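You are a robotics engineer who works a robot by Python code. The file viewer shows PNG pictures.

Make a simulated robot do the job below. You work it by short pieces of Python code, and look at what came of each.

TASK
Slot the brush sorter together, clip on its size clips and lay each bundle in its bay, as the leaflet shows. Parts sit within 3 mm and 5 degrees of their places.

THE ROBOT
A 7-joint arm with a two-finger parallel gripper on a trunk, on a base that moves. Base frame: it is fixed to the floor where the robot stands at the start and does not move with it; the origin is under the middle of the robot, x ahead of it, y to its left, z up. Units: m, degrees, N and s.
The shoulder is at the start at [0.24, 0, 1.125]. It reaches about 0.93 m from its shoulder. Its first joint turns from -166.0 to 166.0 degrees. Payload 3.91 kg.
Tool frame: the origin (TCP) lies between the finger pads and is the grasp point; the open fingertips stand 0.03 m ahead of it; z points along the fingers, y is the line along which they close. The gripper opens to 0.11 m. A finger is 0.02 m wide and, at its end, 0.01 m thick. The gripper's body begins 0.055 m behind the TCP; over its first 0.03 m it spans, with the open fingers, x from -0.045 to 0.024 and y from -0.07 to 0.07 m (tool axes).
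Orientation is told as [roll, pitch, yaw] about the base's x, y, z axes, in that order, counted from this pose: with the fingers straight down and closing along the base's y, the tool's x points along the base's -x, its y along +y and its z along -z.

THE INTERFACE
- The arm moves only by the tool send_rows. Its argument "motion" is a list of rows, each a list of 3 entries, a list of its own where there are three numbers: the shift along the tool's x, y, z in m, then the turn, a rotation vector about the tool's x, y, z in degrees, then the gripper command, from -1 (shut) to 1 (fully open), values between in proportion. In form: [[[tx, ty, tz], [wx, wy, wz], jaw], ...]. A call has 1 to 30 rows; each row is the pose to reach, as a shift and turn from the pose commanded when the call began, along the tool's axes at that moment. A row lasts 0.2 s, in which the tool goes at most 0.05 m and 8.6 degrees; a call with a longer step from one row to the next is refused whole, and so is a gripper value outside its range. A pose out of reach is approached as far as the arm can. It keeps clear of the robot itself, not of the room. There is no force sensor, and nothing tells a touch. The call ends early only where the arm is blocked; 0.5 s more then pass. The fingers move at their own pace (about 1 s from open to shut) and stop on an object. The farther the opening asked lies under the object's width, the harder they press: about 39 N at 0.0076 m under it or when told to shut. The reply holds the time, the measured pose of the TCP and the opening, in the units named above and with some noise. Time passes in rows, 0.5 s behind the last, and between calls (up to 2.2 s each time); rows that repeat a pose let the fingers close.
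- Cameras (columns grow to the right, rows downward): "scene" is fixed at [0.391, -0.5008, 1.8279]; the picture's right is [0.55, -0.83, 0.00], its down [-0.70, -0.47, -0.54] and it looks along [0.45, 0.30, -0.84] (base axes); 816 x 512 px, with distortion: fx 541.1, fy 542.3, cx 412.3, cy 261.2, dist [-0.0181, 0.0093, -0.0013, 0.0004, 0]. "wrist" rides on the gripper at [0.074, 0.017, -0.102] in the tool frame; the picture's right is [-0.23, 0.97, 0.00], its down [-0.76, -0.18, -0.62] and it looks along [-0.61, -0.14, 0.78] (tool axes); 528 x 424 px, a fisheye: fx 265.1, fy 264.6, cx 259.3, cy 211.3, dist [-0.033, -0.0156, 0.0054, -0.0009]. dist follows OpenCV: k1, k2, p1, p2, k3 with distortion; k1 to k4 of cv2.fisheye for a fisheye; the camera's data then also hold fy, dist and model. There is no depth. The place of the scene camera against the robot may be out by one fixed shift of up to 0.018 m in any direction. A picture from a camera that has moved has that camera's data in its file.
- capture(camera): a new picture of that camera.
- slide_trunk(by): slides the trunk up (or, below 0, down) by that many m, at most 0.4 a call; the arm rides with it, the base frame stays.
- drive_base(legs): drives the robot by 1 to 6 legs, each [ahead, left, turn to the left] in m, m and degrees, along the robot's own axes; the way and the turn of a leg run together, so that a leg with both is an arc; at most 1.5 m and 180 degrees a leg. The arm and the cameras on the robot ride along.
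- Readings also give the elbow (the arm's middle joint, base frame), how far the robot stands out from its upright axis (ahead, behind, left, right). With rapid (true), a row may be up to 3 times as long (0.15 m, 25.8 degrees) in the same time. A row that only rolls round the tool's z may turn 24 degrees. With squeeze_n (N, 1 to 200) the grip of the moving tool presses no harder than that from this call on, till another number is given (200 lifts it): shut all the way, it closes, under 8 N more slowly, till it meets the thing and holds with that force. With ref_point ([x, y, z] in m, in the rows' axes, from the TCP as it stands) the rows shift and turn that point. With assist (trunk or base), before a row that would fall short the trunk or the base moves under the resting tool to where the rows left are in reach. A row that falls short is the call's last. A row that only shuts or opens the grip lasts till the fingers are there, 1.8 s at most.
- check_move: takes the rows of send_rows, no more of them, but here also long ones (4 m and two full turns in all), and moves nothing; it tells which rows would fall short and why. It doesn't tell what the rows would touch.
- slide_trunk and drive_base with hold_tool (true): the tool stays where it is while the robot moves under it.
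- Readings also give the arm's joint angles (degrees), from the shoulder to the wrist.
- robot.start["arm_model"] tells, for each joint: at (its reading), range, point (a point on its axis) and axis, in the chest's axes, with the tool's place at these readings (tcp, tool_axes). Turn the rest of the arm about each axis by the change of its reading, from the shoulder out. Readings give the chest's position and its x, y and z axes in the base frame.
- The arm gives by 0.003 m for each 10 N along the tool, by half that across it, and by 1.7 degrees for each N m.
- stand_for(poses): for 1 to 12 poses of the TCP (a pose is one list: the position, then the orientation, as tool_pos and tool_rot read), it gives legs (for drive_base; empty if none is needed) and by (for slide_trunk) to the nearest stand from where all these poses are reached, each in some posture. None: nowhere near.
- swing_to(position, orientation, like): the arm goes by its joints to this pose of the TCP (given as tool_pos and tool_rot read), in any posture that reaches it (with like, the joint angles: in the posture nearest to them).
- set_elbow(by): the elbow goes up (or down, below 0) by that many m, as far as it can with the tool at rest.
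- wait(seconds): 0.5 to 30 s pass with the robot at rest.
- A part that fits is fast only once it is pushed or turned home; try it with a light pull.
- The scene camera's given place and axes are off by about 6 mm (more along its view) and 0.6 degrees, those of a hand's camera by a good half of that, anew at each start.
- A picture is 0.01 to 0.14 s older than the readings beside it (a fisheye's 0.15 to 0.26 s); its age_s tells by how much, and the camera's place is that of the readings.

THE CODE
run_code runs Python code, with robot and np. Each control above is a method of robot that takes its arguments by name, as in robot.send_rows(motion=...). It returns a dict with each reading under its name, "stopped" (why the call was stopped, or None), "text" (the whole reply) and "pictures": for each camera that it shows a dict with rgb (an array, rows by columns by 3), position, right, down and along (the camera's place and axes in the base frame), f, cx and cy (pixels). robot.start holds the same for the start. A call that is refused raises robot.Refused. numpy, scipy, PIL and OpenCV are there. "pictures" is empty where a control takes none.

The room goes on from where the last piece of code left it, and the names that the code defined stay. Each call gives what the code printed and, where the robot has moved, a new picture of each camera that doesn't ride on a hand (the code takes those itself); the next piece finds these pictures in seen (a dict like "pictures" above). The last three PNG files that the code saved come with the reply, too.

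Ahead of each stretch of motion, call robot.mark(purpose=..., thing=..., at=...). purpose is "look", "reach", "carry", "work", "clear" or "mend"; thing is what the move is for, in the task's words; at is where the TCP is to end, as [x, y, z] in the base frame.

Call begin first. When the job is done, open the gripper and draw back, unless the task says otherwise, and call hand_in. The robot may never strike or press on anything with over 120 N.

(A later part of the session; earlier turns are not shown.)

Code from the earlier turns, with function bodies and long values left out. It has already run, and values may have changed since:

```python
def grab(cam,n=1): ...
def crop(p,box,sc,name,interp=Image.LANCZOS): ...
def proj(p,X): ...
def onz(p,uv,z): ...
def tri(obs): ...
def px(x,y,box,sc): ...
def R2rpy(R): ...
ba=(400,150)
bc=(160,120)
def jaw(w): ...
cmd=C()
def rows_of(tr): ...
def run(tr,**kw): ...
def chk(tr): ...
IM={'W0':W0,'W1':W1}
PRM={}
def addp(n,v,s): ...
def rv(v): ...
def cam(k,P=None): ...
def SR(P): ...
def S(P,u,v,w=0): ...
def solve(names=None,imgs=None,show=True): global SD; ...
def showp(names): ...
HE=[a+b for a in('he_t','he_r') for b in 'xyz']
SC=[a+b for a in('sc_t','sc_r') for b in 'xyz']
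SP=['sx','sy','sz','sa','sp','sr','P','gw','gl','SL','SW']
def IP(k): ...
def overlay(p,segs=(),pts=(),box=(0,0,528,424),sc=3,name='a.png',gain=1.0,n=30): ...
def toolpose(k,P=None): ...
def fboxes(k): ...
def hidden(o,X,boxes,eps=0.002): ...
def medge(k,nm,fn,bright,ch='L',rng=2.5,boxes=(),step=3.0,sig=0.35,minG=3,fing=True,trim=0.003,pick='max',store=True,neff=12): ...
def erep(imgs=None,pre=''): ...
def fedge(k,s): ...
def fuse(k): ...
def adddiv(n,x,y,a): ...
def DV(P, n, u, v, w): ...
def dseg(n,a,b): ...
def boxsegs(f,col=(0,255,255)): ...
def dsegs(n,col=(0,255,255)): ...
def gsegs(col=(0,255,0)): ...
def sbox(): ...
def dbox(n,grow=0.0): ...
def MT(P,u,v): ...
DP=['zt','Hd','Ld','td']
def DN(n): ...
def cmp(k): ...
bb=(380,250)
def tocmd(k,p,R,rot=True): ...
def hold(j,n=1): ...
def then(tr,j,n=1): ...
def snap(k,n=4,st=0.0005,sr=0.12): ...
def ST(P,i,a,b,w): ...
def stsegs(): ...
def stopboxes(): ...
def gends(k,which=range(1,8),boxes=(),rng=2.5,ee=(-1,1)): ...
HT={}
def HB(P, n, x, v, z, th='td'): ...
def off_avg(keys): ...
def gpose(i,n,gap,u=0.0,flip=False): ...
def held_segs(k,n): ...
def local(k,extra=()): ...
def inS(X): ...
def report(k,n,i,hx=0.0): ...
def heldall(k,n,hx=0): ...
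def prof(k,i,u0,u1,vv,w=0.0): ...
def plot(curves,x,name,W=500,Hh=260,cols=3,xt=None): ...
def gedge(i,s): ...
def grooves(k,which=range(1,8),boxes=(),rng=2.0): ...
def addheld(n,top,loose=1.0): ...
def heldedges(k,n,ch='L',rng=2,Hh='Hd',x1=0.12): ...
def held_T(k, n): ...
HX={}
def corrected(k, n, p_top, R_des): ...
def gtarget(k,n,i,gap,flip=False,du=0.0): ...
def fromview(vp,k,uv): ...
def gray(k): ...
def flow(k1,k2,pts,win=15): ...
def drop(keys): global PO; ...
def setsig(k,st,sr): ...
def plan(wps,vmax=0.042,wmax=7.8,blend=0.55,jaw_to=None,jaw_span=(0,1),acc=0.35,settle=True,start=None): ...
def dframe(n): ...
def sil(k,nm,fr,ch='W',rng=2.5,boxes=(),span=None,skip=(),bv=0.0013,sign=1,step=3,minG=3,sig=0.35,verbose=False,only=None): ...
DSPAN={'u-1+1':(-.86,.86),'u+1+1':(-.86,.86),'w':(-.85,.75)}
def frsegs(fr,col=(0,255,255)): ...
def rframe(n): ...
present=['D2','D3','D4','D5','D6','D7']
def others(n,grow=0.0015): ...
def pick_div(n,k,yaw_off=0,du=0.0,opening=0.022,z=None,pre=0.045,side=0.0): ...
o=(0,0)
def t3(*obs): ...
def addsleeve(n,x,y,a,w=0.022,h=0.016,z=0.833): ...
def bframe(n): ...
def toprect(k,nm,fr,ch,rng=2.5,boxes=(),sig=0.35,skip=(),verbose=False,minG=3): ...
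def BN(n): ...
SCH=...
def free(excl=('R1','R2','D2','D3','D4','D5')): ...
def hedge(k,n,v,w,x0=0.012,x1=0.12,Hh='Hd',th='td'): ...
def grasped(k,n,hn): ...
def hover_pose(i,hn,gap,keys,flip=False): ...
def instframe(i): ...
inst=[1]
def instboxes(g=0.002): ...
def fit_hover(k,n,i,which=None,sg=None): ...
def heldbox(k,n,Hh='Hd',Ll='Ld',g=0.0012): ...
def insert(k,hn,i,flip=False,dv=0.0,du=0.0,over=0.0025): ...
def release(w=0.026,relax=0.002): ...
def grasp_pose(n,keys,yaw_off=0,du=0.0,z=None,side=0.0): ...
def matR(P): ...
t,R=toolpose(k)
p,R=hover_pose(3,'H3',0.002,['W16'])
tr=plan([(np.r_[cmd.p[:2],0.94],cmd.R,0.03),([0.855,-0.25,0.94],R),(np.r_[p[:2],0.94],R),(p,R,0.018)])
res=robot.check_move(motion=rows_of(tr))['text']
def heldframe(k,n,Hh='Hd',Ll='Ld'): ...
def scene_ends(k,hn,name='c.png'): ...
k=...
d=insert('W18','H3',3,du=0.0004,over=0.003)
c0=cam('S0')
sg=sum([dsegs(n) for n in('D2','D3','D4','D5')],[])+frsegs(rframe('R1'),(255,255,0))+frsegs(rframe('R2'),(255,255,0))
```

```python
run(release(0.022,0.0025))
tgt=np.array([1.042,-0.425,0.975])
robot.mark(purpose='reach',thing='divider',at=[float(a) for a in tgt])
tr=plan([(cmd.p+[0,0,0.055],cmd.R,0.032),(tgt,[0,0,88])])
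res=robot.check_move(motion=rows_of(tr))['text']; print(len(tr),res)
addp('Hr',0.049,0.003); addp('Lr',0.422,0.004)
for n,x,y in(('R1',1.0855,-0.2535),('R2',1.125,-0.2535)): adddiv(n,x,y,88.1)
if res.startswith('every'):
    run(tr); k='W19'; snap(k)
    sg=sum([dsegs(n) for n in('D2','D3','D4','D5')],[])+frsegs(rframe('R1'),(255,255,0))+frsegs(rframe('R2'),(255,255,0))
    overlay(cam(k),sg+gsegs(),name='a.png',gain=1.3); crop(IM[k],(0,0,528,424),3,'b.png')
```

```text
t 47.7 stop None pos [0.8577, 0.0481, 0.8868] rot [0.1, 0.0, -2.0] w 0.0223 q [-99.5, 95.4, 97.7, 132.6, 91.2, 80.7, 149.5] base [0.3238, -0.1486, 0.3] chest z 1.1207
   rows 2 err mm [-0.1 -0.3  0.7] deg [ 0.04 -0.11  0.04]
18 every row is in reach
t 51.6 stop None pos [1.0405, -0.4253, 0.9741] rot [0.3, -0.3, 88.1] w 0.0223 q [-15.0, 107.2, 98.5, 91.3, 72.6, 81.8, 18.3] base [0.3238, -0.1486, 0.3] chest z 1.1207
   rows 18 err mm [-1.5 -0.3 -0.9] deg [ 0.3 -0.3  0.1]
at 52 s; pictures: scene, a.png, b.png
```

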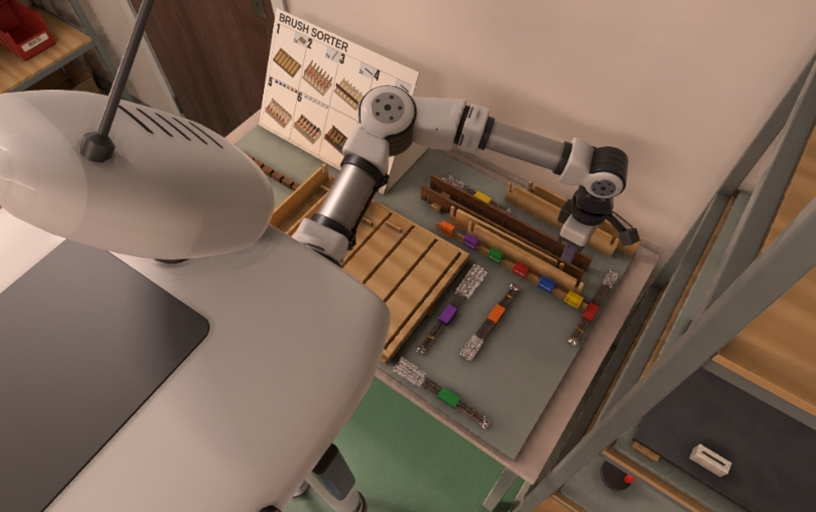

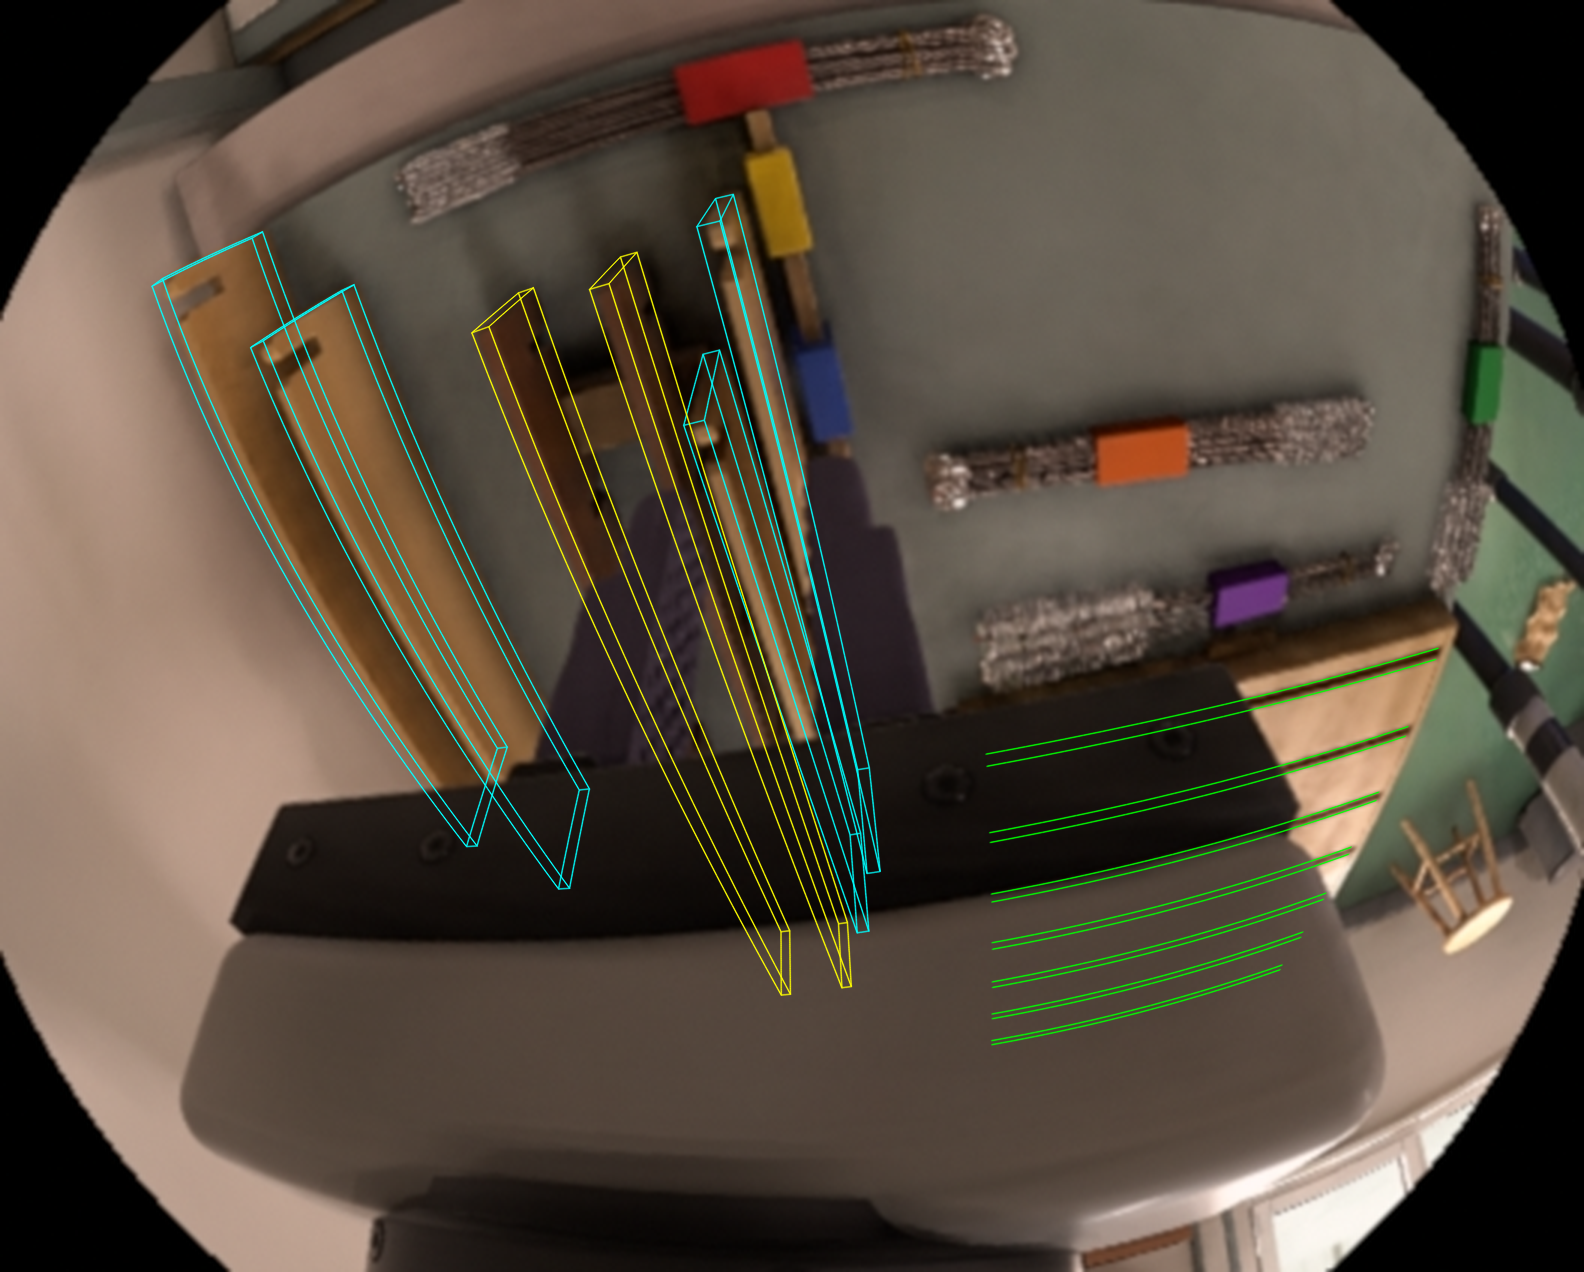

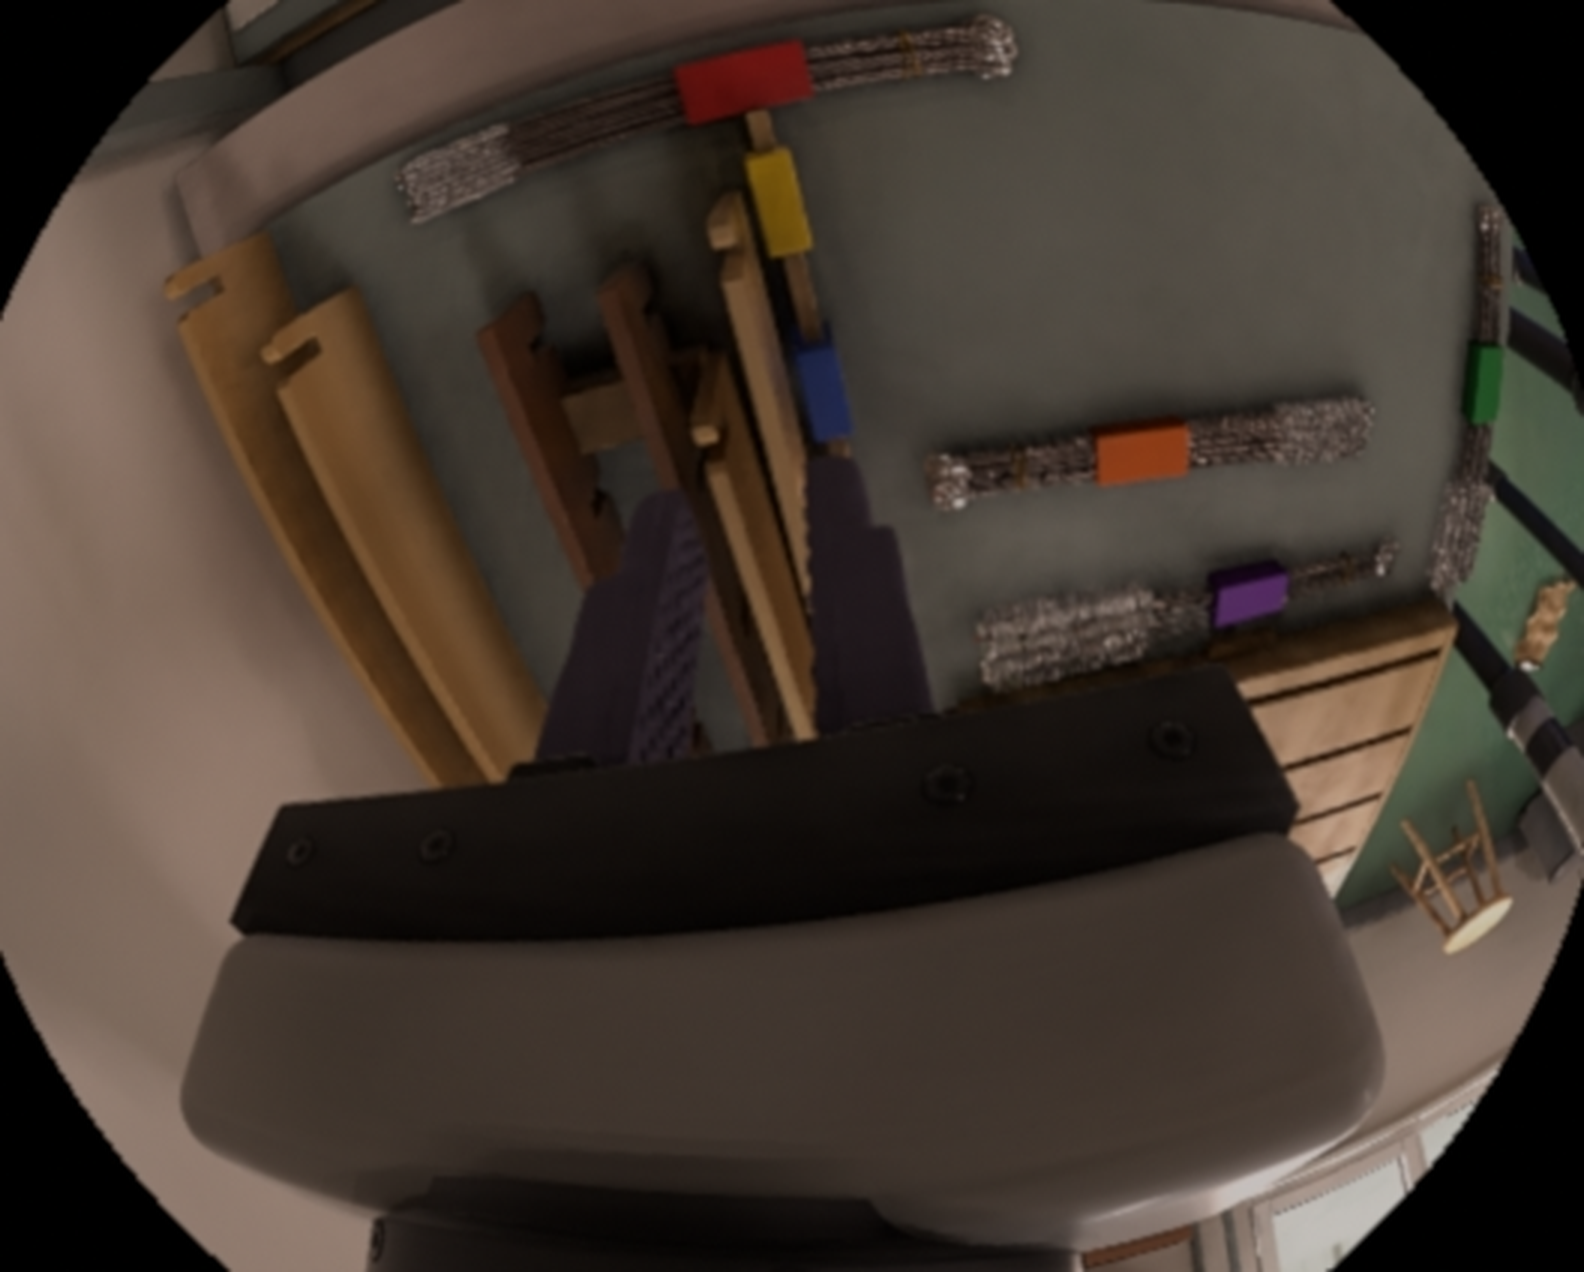

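```python
k='W19'
for it in range(2):
    grooves(k,(4,5,6,7),rng=2.5); gends(k,(5,6,7),rng=2.5)
    for n in('purple','orange'): toprect(k,n,bframe(n),SCH[n],2.5,sig=0.4)
    local(k)
cmp(k)
for n,dx,dy in(('D2',-0.004,0.001),('D3',-0.004,0.001),('D4',-0.002,0.001),('D5',-0.002,0.001),('R1',-0.001,0.001),('R2',-0.001,0.001)):
    adddiv(n,PRM[n+'_x']+dx,PRM[n+'_y']+dy,np.degrees(PRM[n+'_a']))
sg=sum([dsegs(n) for n in('D2','D3','D4','D5')],[])+frsegs(rframe('R1'),(255,255,0))+frsegs(rframe('R2'),(255,255,0))
overlay(cam(k),sg,box=(40,40,300,270),sc=6,name='a.png',gain=1.8)
overlay(cam('S0'),sg,box=(400,150,660,340),sc=6,name='b.png')
```

```text
W19 fit [ 1.0424 -0.425   0.9749] [ 0.19 -0.24 87.93] | read [-1.9 -0.3 -0.8] [0.07 0.11 0.17] | cmd [-0.4 -0.   0.1] [-0.24 -0.18  0.07]
at 52 s; pictures: a.png, b.png
```

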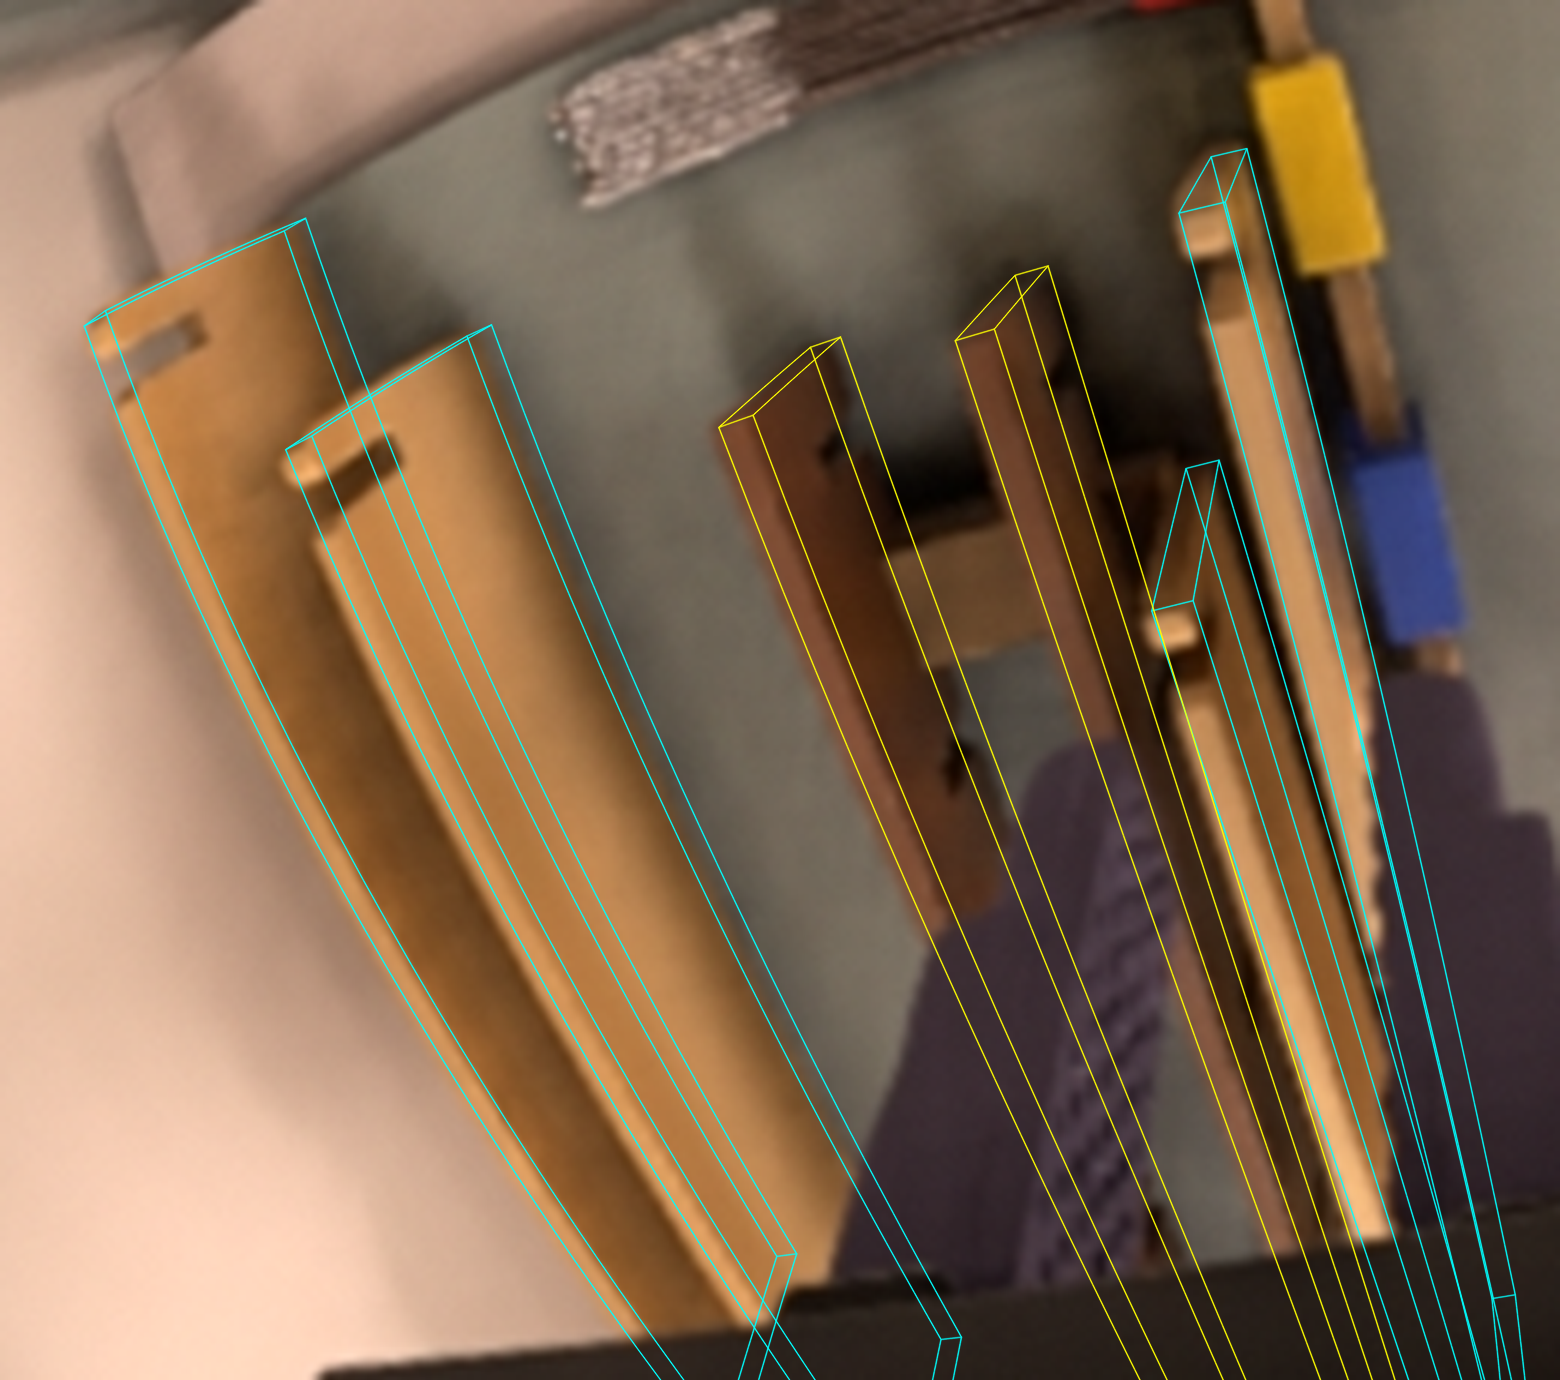

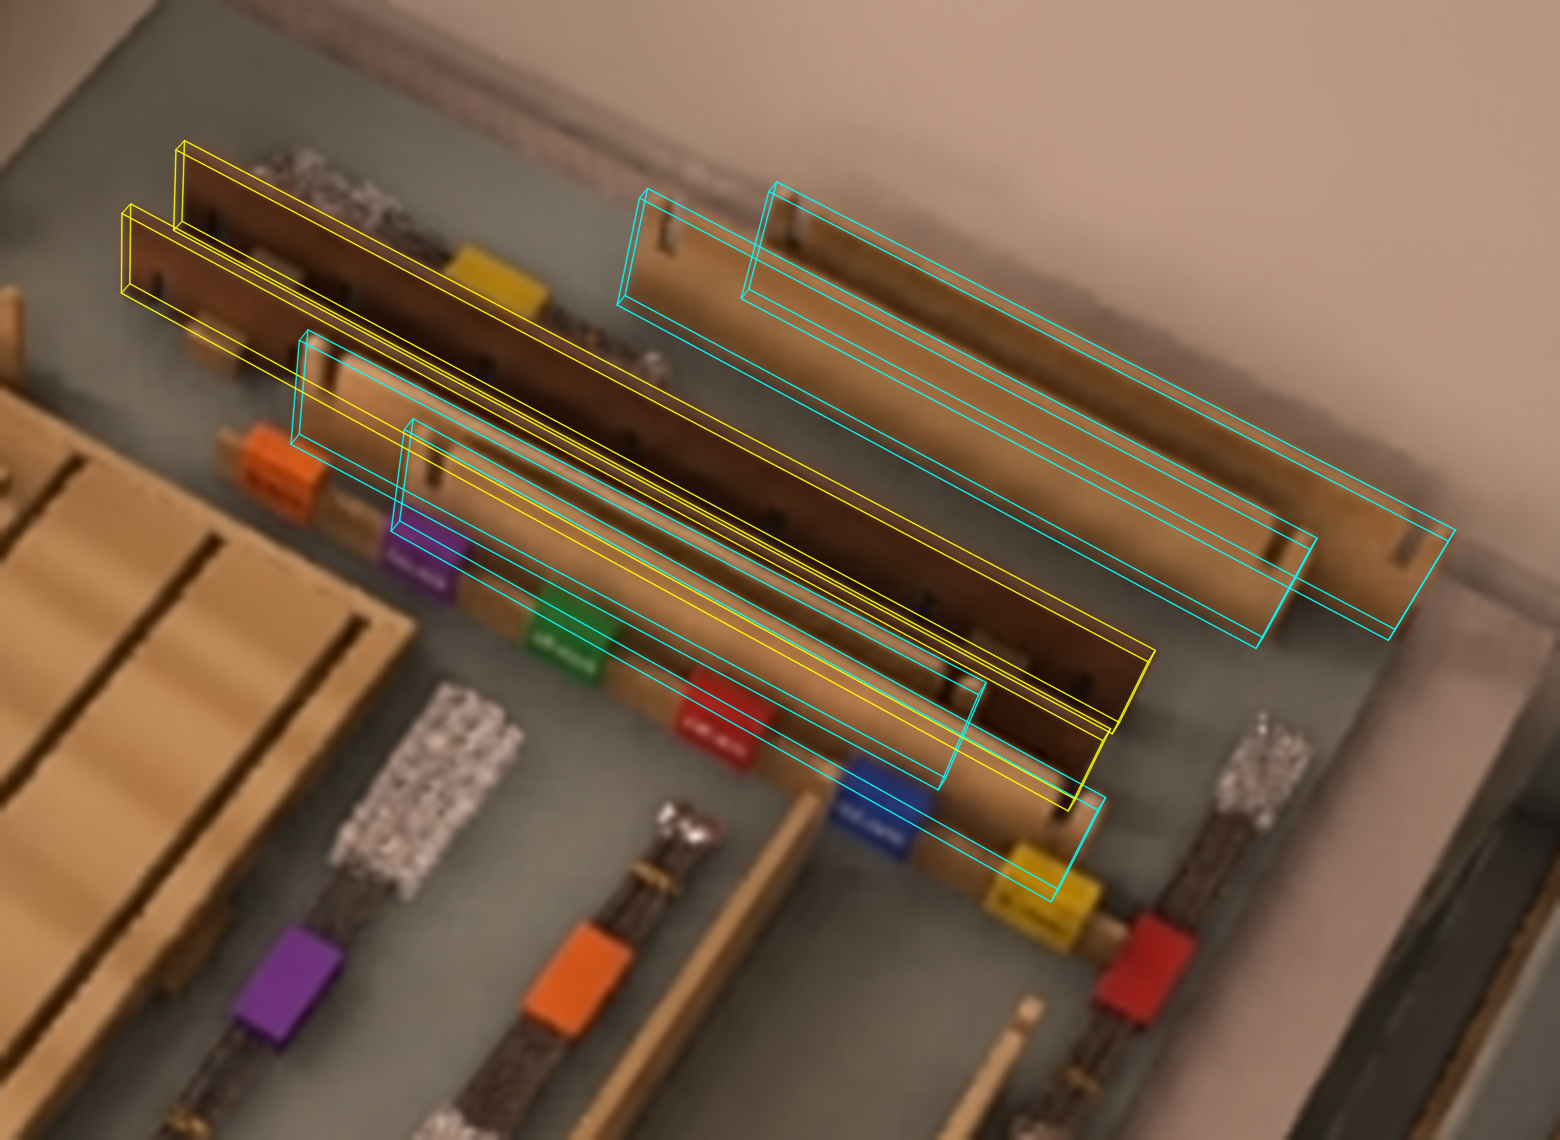

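```python
CLN=['orange','purple','green','red','blue','yellow']
c0=cam('S0')
addp('cL',0.032,0.003); addp('cW',0.013,0.003); addp('cz',0.852,0.006); addp('c_a',np.radians(88.05),0.02)
for n,uv in zip(CLN,[(288,447),(432,530),(578,612),(730,695),(887,782),(1050,870)]):
    X=onz(c0,px(*uv,ba,6),0.852)[0]; addp('C'+n+'_x',X[0],0.01); addp('C'+n+'_y',X[1],0.01); print(n,X)
def cframe(n): return lambda P:(np.array([P['C'+n+'_x'],P['C'+n+'_y'],P['cz']-0.014]),rv([0,0,P['c_a']]),np.array([P['cL']/2,P['cW']/2,0.014]))
print('yellow clip',tri([(cam('W19'),px(779,202,o,3)),(c0,px(1050,870,ba,6))]),'blue clip',tri([(cam('W19'),px(824,393,o,3)),(c0,px(887,782,ba,6))]))
print('red',tri([(cam('W19'),px(743,83,o,3)),(c0,px(1148,966,ba,6))]))
print('green',tri([(cam('W19'),px(1486,383,o,3)),(c0,px(414,880,bb,6)),(cam('W1'),px(126,346,o,3))]))
print('blue',tri([(cam('W5'),px(1318,262,o,3)),(c0,px(370,370,bc,5)),(cam('W1'),px(1317,285,o,3))]))
print('yellow',onz(c0,px(497,282,ba,6),0.829))
```

```text
orange [ 1.0358 -0.1511  0.852 ]
purple [ 1.0324 -0.216   0.852 ]
green [ 1.0299 -0.2792  0.852 ]
red [ 1.0283 -0.3424  0.852 ]
blue [ 1.0262 -0.4058  0.852 ]
yellow [ 1.025 -0.469  0.852]
yellow clip (array([ 1.0249, -0.4705,  0.8516]), [array([0.2, 1.7]), array([0.6, 0.5])]) blue clip (array([ 1.0275, -0.4064,  0.849 ]), [array([-0.2,  1. ]), array([0.3, 0.4])])
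red (array([ 1.0255, -0.5127,  0.8255]), [array([-0.2, -0.4]), array([-0.2, -0.1])])
green (array([ 0.7026, -0.3593,  0.8252]), [array([-0.1,  0.4]), array([0.2, 0.3]), array([-0.1,  0. ])])
blue (array([0.8371, 0.3275, 0.8454]), [array([0.5, 0.1]), array([-0.1, -0.1]), array([-0.4, -0. ])])
yellow [[ 1.1671 -0.1703  0.829 ]]
at 52 s; pictures: none, as the robot has not moved
```

```python
addsleeve('red',1.0255,-0.5127,-2.5,z=0.826,h=0.01); addsleeve('green',0.7026,-0.3593,88.0,z=0.826,h=0.01)
addsleeve('blue',0.8371,0.3275,82,z=0.845,h=0.014); addsleeve('yellow',1.1671,-0.1703,88,z=0.828,h=0.011)
def clipboxes(): return [(c,R,h+0.001) for c,R,h in [cframe(n)(PRM) for n in CLN]]+[(np.array([1.0295,-0.311,0.828]),rv([0,0,PRM['c_a']]),np.array([0.192,0.004,0.013]))]
def others(n,grow=0.0012):
    B=[dframe(m)(PRM) for m in present if m!=n]+[rframe(m)(PRM) for m in rpresent if m!=n]
    return [(c,R,h+grow) for c,R,h in B]+sbox()+clipboxes()
rpresent=['R1','R2']
def sil2(k,n,items,rng,sig=0.35):
    # items: list of (tag prefix, channel)
    fr=rframe(n) if n[0]=='R' else dframe(n); out={}
    for j,(tags,ch) in enumerate(items):
        out.update(sil(k,n+'abcd'[j],fr,ch,rng,others(n),span=DSPAN if n[0]=='D' else {'w':(-.7,.9)},only=tags,sig=sig,minG=2))
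    return out
TB=('u-1+1',); BF=('u+1-1',); WL=('w+1+1','w+1-1'); WR=('w-1+1','w-1-1')
RB=[1,-1.1,0]
jobs=[('W19','D2',[(TB,'L'),(BF+WR,'W')]),('W19','D3',[(TB+WR,'W')]),('W19','D4',[(TB,'L')]),('W19','D5',[(TB,'L'),(WR,'W')]),('W19','R1',[(TB+WR,RB)]),('W19','R2',[(TB+WR,RB)]),
 ('S0','D2',[(TB,'L'),(BF+WR+WL,'W')]),('S0','D3',[(TB+WR+WL,'W')]),('S0','D4',[(TB+WL,'L')]),('S0','D5',[(TB,'L'),(WR,'W')]),('S0','R2',[(TB+WL+WR,RB)]),('S0','R1',[(WL+BF,RB)]),
 ('W2','D4',[(TB+WL,'L')]),('W2','R2',[(WL,RB)]),('W2','R1',[(WL+BF,RB)]),('W2','D3',[(TB,'W')]),('W2','D2',[(WL,'W')]),('W15','D4',[(TB+WL,'L')]),('W15','R2',[(TB+WL,RB)]),('W15','R1',[(WL,RB)])]
names=sum([DN(n) for n in('D2','D3','D4','D5','R1','R2')],[])+['Hr','Lr']+BN('red')+BN('green')+['cL','cW','cz','c_a']+['C'+n+a for n in CLN for a in('_x','_y')]
for it in range(3):
    for kk,n,items in jobs:
        r_=sil2(kk,n,items,([2.5,1.8,1.5][it] if kk[0]=='W' else 1.5))
        if it==2: print(kk,n,r_)
    for kk in('W19','S0'):
        toprect(kk,'red',bframe('red'),SCH['red'],2.5 if kk[0]=='W' else 1.5,sig=0.4)
        for n in CLN:
            if kk=='W19' and n not in('yellow','blue'): continue
            toprect(kk,'C'+n,cframe(n),SCH[n],2.0 if kk[0]=='W' else 1.2,sig=0.6,skip=('tu+1','tv-1') if kk=='S0' else ())
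    for kk in('W19','S0','W1'): toprect(kk,'green',bframe('green'),SCH['green'],2.0 if kk[0]=='W' else 1.5,sig=0.5)
    solve(names+IP('W19'),imgs=['W19','S0','W2','W15','W1'])
solve([n for n in PRM if n.split('_')[0] not in('blue','yellow')])
for g in (HE,SC,SP,DP+['Hr','Lr'],DN('D2')+DN('D3'),DN('D4')+DN('D5'),DN('R1')+DN('R2'),BN('red'),BN('green'),['cL','cW','cz','c_a'],['C'+n+a for n in CLN for a in('_x','_y')]): showp(g)
cmp('W19')
sg=sum([dsegs(n) for n in('D2','D3','D4','D5')],[])+frsegs(rframe('R1'),(255,255,0))+frsegs(rframe('R2'),(255,255,0))+sum([frsegs(cframe(n),(255,0,255)) for n in CLN],[])
overlay(cam('W19'),sg,box=(40,40,300,270),sc=6,name='a.png',gain=1.8)
```

```text
cost 303.3 n 4194
cost 304.2 n 4214
W19 D2 {'u-1+1': (46, -0.11, 0.06), 'u+1-1': (46, -0.03, 0.11), 'w-1-1': (13, -0.04, 0.2)}
W19 D3 {'u-1+1': (56, 0.05, 0.11), 'w-1+1': (13, 0.03, 0.11)}
W19 D4 {'u-1+1': (24, -0.05, 0.09)}
W19 D5 {'u-1+1': (25, -0.04, 0.15), 'w-1-1': (4, -0.15, 0.19)}
W19 R1 {'u-1+1': (25, 0.08, 0.28), 'w-1-1': (5, -0.54, 0.2)}
W19 R2 {'u-1+1': (26, -0.03, 0.13), 'w-1-1': (8, 0.48, 0.29)}
S0 D2 {'u-1+1': (36, 0.1, 0.19), 'u+1-1': (40, -0.26, 0.12), 'w-1-1': (7, -0.08, 0.09), 'w+1+1': (7, 0.14, 0.08)}
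S0 D3 {'u-1+1': (36, 0.0, 0.09), 'w-1-1': (7, 0.02, 0.1), 'w+1+1': (3, 0.12, 0.06)}
S0 D4 {'u-1+1': (36, 0.1, 0.1), 'w+1+1': (7, 0.2, 0.12)}
S0 D5 {'u-1+1': (37, 0.08, 0.07), 'w-1-1': (5, 0.21, 0.14)}
S0 R2 {'u-1+1': (56, -0.26, 0.23), 'w-1-1': (5, -0.09, 0.09), 'w+1+1': (5, 0.1, 0.11)}
S0 R1 {'u+1-1': (7, 0.03, 0.41), 'w+1+1': (5, -0.17, 0.07)}
W2 D4 {'u-1+1': (8, -0.34, 0.32), 'w+1-1': (15, -0.03, 0.07)}
W2 R2 {'w+1-1': (10, 0.21, 0.22)}
W2 R1 {'u+1-1': (8, 0.12, 0.42), 'w+1-1': (11, -0.03, 0.09)}
W2 D3 {'u-1+1': (9, -0.37, 0.1)}
W2 D2 {'w+1-1': (12, -0.11, 0.08)}
W15 D4 {'u-1+1': (9, 0.69, 0.02), 'w+1+1': (10, -0.06, 0.09)}
W15 R2 {'u-1+1': (20, 0.09, 0.27), 'w+1+1': (2, -0.06, 0.04)}
W15 R1 {'w+1+1': (10, -0.24, 0.14)}
cost 298.9 n 4225
cost 486.2 n 9969
he_tx=4.34(0.14)  he_ty=4.49(0.42)  he_tz=-10.57(0.48)  he_rx=0.12(0.05)  he_ry=0.09(0.04)  he_rz=-0.35(0.04)  
sc_tx=-10.18(1.50)  sc_ty=4.38(1.10)  sc_tz=15.67(1.31)  sc_rx=-0.14(0.07)  sc_ry=-0.22(0.06)  sc_rz=0.37(0.04)  
sx=856.46(0.32)  sy=-15.13(0.21)  sz=842.28(0.60)  sa=-1.94(0.05)  sp=0.05(0.04)  sr=-0.01(0.03)  P=63.96(0.05)  gw=6.11(0.05)  gl=281.24(0.32)  SL=298.00(20.00)  SW=420.00(20.00)  
zt=816.36(0.66)  Hd=65.18(0.17)  Ld=280.75(0.30)  td=6.12(0.08)  Hr=50.58(0.35)  Lr=419.99(0.39)  
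D2_x=1191.83(0.49)  D2_y=-354.61(0.41)  D2_a=86.83(0.10)  D3_x=1221.23(0.57)  D3_y=-394.91(0.45)  D3_a=86.79(0.15)  
D4_x=1063.18(0.35)  D4_y=-279.91(0.36)  D4_a=89.22(0.08)  D5_x=1045.35(0.40)  D5_y=-335.64(0.41)  D5_a=87.80(0.14)  
R1_x=1084.88(0.37)  R1_y=-252.87(0.35)  R1_a=88.16(0.07)  R2_x=1124.70(0.43)  R2_y=-253.91(0.35)  R2_a=88.12(0.07)  
red_x=1024.48(0.45)  red_y=-512.86(0.43)  red_a=-1.81(0.67)  red_zt=825.30(0.91)  red_w=20.86(0.27)  
green_x=701.51(0.49)  green_y=-359.10(0.39)  green_a=89.54(1.13)  green_zt=827.34(0.69)  green_w=21.56(0.47)  
cL=32.21(0.37)  cW=13.18(0.30)  cz=849.93(1.12)  c_a=88.28(0.74)  
Corange_x=1034.62(1.05)  Corange_y=-150.95(1.13)  Cpurple_x=1031.00(1.08)  Cpurple_y=-214.71(1.08)  Cgreen_x=1030.10(1.04)  Cgreen_y=-279.23(1.05)  Cred_x=1027.56(1.03)  Cred_y=-342.78(1.03)  Cblue_x=1026.32(0.43)  Cblue_y=-406.81(0.56)  Cyellow_x=1024.27(0.44)  Cyellow_y=-471.21(0.43)  
W19 fit [ 1.0422 -0.4249  0.9747] [ 0.25 -0.19 87.89] | read [-1.7 -0.4 -0.6] [0.12 0.04 0.21] | cmd [-0.2 -0.1  0.3] [-0.19 -0.24  0.11]
at 52 s; pictures: a.png
```

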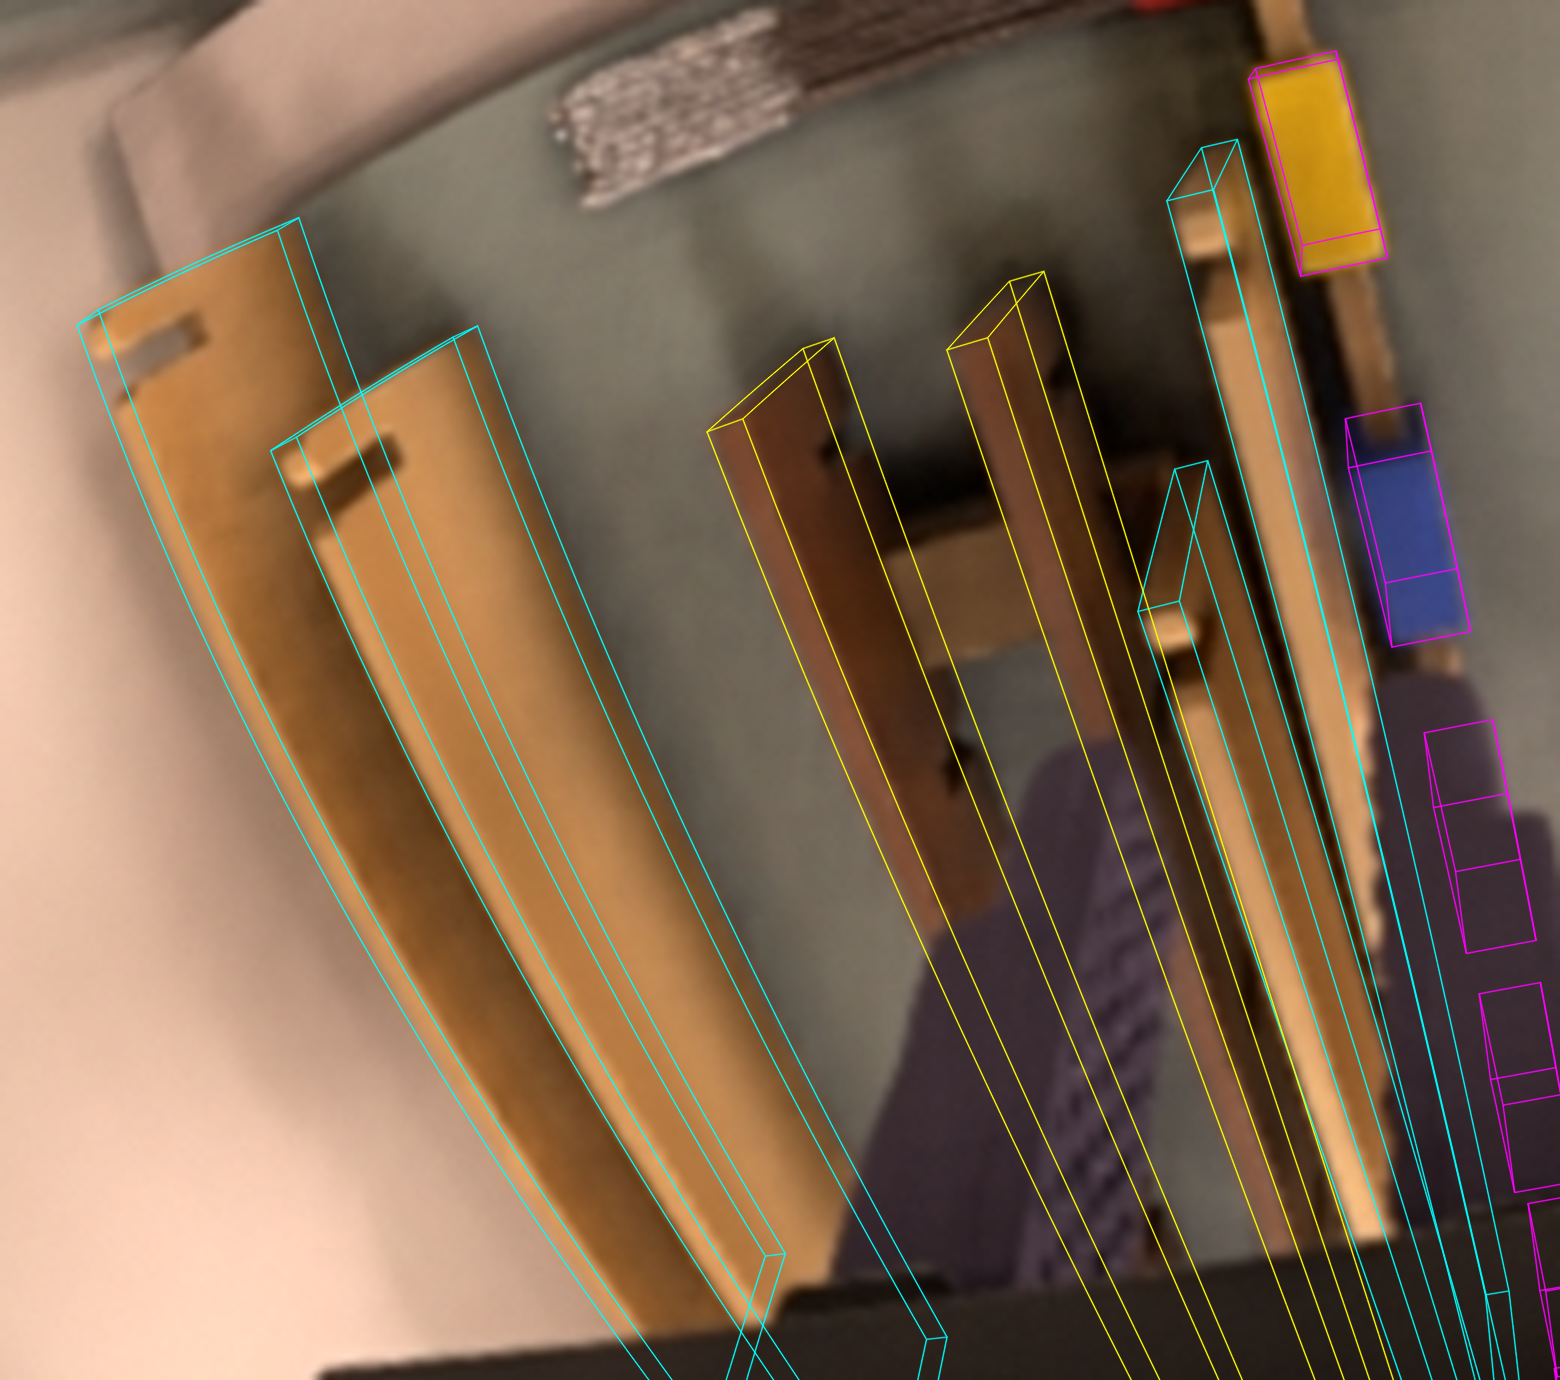

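```python
pc,Rc_=grasp_pose('D5',['W19'],du=-0.1034,z=0.881); pc[2]+=0.0006; print(pc,R2rpy(Rc_))
robot.mark(purpose='reach',thing='divider',at=[float(x) for x in pc])
tr=plan([(pc+[0,0,0.05],Rc_,0.03),(pc,Rc_,0.02)],settle=False,jaw_to=jaw(0.018),jaw_span=(0,0.4))
run(then(tr,-1))
k='W20'; snap(k)
sg=sum([dsegs(n) for n in('D2','D3','D4','D5')],[])+frsegs(rframe('R1'),(255,255,0))+frsegs(rframe('R2'),(255,255,0))+sum([frsegs(cframe(n),(255,0,255)) for n in CLN[-2:]],[])
overlay(cam(k),sg+frsegs(bframe('red'))+frsegs(bframe('orange')),name='a.png',gain=1.5)
```

```text
[ 1.0412 -0.439   0.8819] [-0.2516  0.1853 87.9086]
t 53.9 stop None pos [1.0396, -0.4393, 0.883] rot [-0.1, 0.2, 88.2] w 0.005 q [-11.8, 100.1, 105.2, 90.6, 79.7, 74.7, 16.1] base [0.3238, -0.1486, 0.3] chest z 1.1207
   rows 7 err mm [-1.6 -0.3  1.1] deg [0.15 0.01 0.29]
at 54 s; pictures: scene, a.png
```

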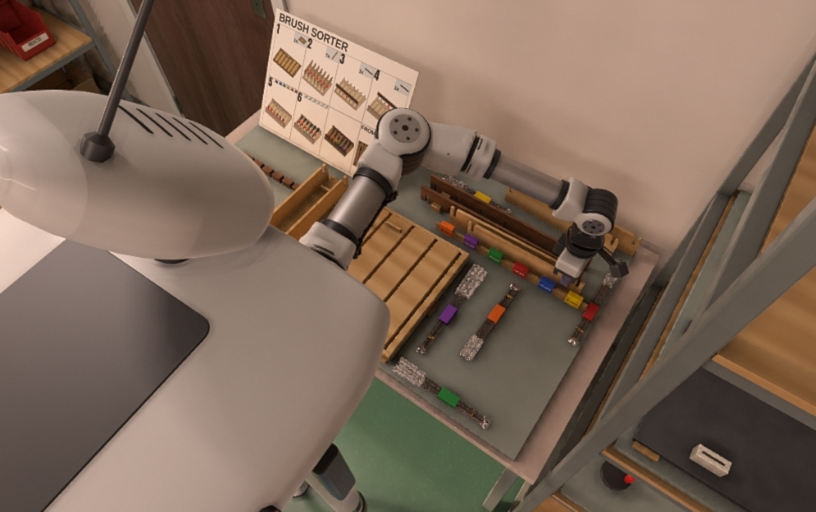

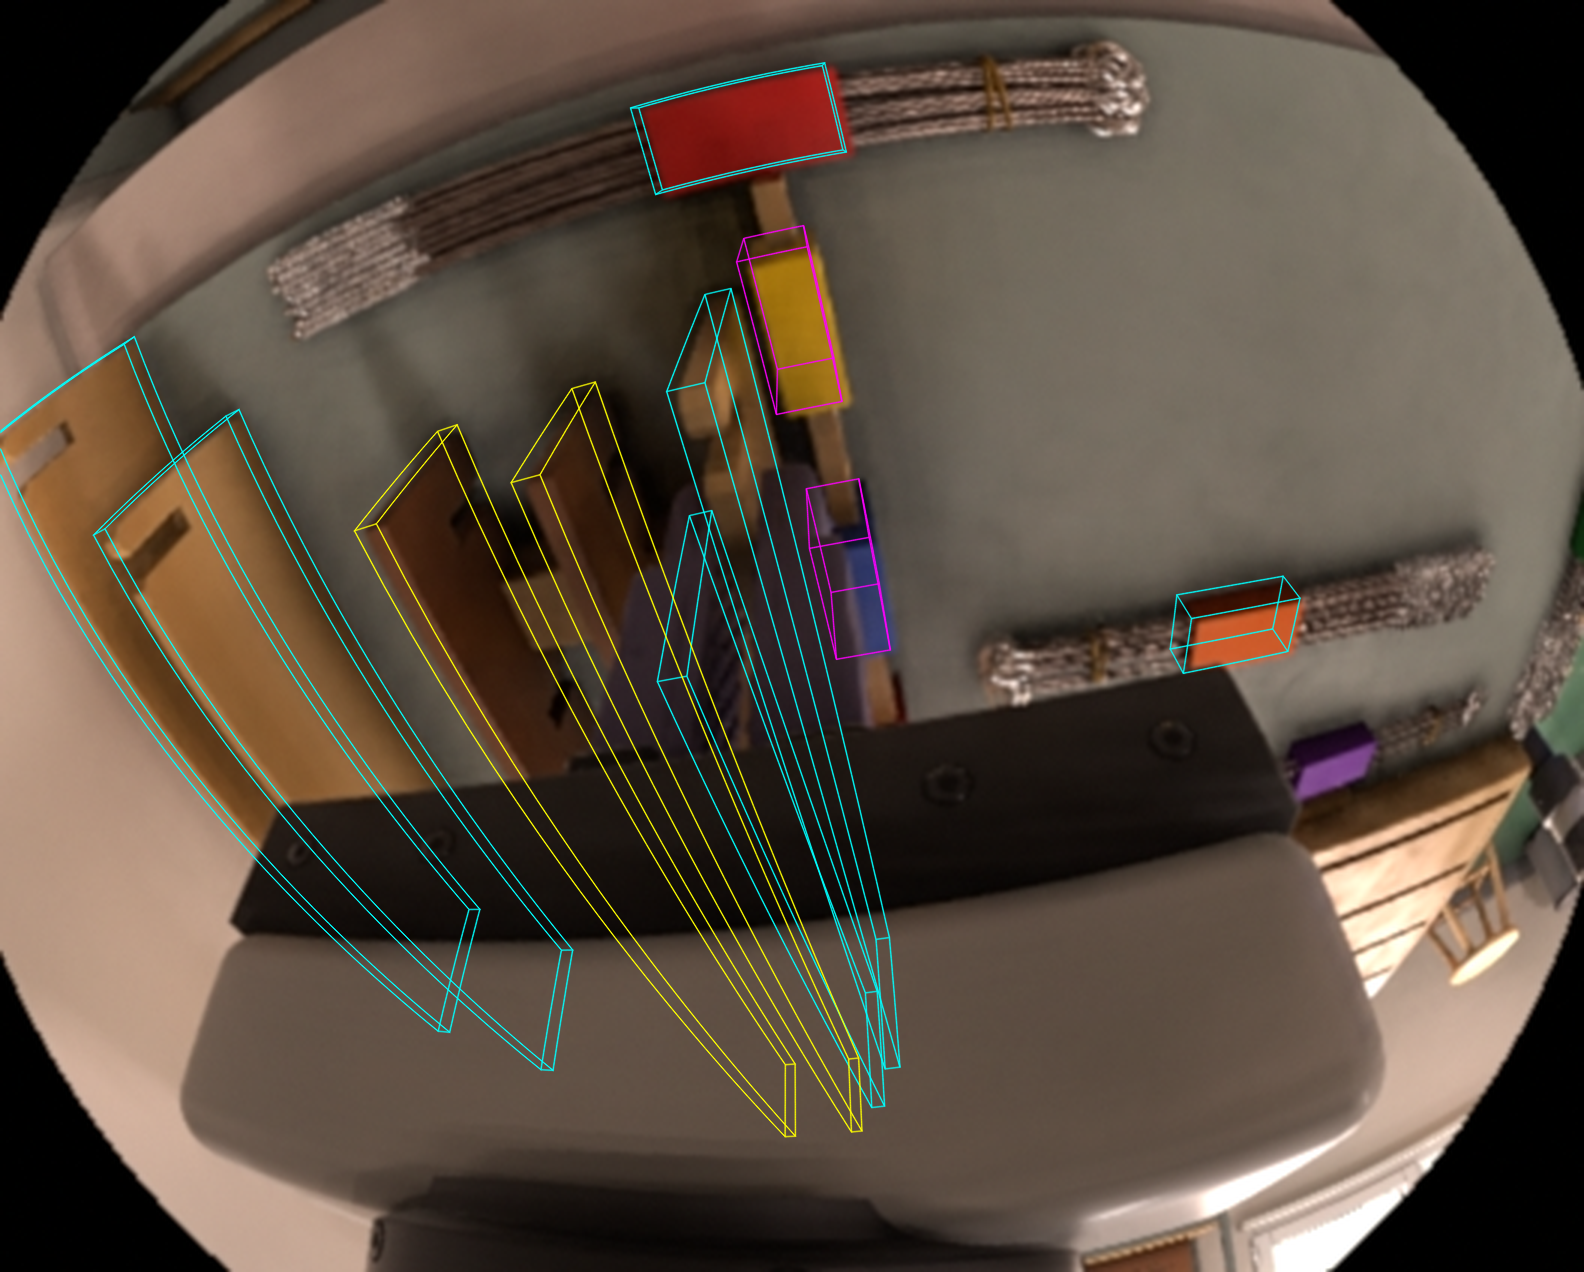

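```python
k='W20'
def fit_back(k,objs,n_it=3,r0=3.5,sleeves=('red','orange','purple'),clips=()):
    J={'D2':[(TB,'L'),(BF+WR,'W')],'D3':[(TB+WR,'W')],'D4':[(TB,'L')],'R1':[(TB+WR,RB)],'R2':[(TB+WR,RB)]}
    for it in range(n_it):
        r_=[r0,2,1.5][it]
        for n in objs: sil2(k,n,J[n],r_)
        for n in sleeves: toprect(k,n,bframe(n),SCH[n],r_,sig=0.4,boxes=others(''))
        for n in clips: toprect(k,'C'+n,cframe(n),SCH[n],r_,sig=0.5)
        local(k)
    cmp(k)
fit_back(k,('D2','D3','R1','R2'),clips=('yellow',))
solve([n for n in PRM if n.split('_')[0] not in('blue','yellow')]); cmp(k); erep([k])
grasped(k,'D5','H4')
t,R=toolpose(k); print('tool tilt at grasp',R2rpy(R))
overlay(cam(k),frsegs(heldframe(k,'H4')),box=(195,70,305,200),sc=9,name='a.png',gain=2)
p,R=hover_pose(4,'H4',0.012,['W16','W18'],flip=True); print(p,R2rpy(R))
up=cmd.p+[0,0,0.095]
tr=plan([(up,cmd.R,0.025),(np.r_[p[:2],0.955],R),(p,R,0.02)])
print(len(tr)); chk(tr)
```

```text
W20 fit [ 1.0417 -0.4398  0.8821] [-0.1   0.22 88.12] | read [-2.1  0.5  0.9] [ 0.02 -0.    0.08] | cmd [-0.5  0.8 -0.2] [ 0.03 -0.15 -0.21]
cost 522.2 n 10436
W20 fit [ 1.0412 -0.4394  0.8822] [-0.07  0.21 88.12] | read [-1.6  0.1  0.8] [ 0.01 -0.03  0.08] | cmd [ 0.   0.4 -0.3] [ 0.02 -0.18 -0.21]
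W20/D2a:u-1+1 n25 0.06±0.04 | W20/D2b:u+1-1 n45 -0.01±0.12 | W20/D2b:w-1-1 n21 -0.17±0.30 | W20/D3a:u-1+1 n45 -0.07±0.10 | W20/D3a:w-1+1 n21 -0.06±0.15 | W20/R1a:u-1+1 n8 0.19±0.37 | W20/R1a:w-1-1 n12 -0.01±0.16 | W20/R2a:u-1+1 n29 0.06±0.14 | W20/R2a:w-1-1 n15 0.15±0.16 | W20/red:tu-1 n38 -0.00±0.13 | W20/red:tu+1 n29 -0.08±0.13 | W20/red:tv-1 n15 -0.05±0.09 | W20/red:tv+1 n15 -0.23±0.08 | W20/orange:tu+1 n21 0.03±0.04 | W20/orange:tv-1 n6 0.17±0.12 | W20/orange:tv+1 n9 0.04±0.17 | W20/purple:tu-1 n14 0.14±0.22 | W20/purple:tu+1 n11 -0.15±0.20 | W20/purple:tv-1 n6 0.27±0.22 | W20/Cyellow:tu-1 n29 -0.19±0.13 | W20/Cyellow:tu+1 n29 -0.08±0.15 | W20/Cyellow:tv-1 n9 0.29±0.70 | W20/Cyellow:tv+1 n9 0.04±0.15 | 
held [-0.1039 -0.0002  0.0001]
tool tilt at grasp [-0.0745  0.2135 88.1207]
[ 0.9602 -0.0191  0.9199] [  0.0548  -0.126  177.8421]
21
every row is in reach
at 54 s; pictures: scene, a.png
```

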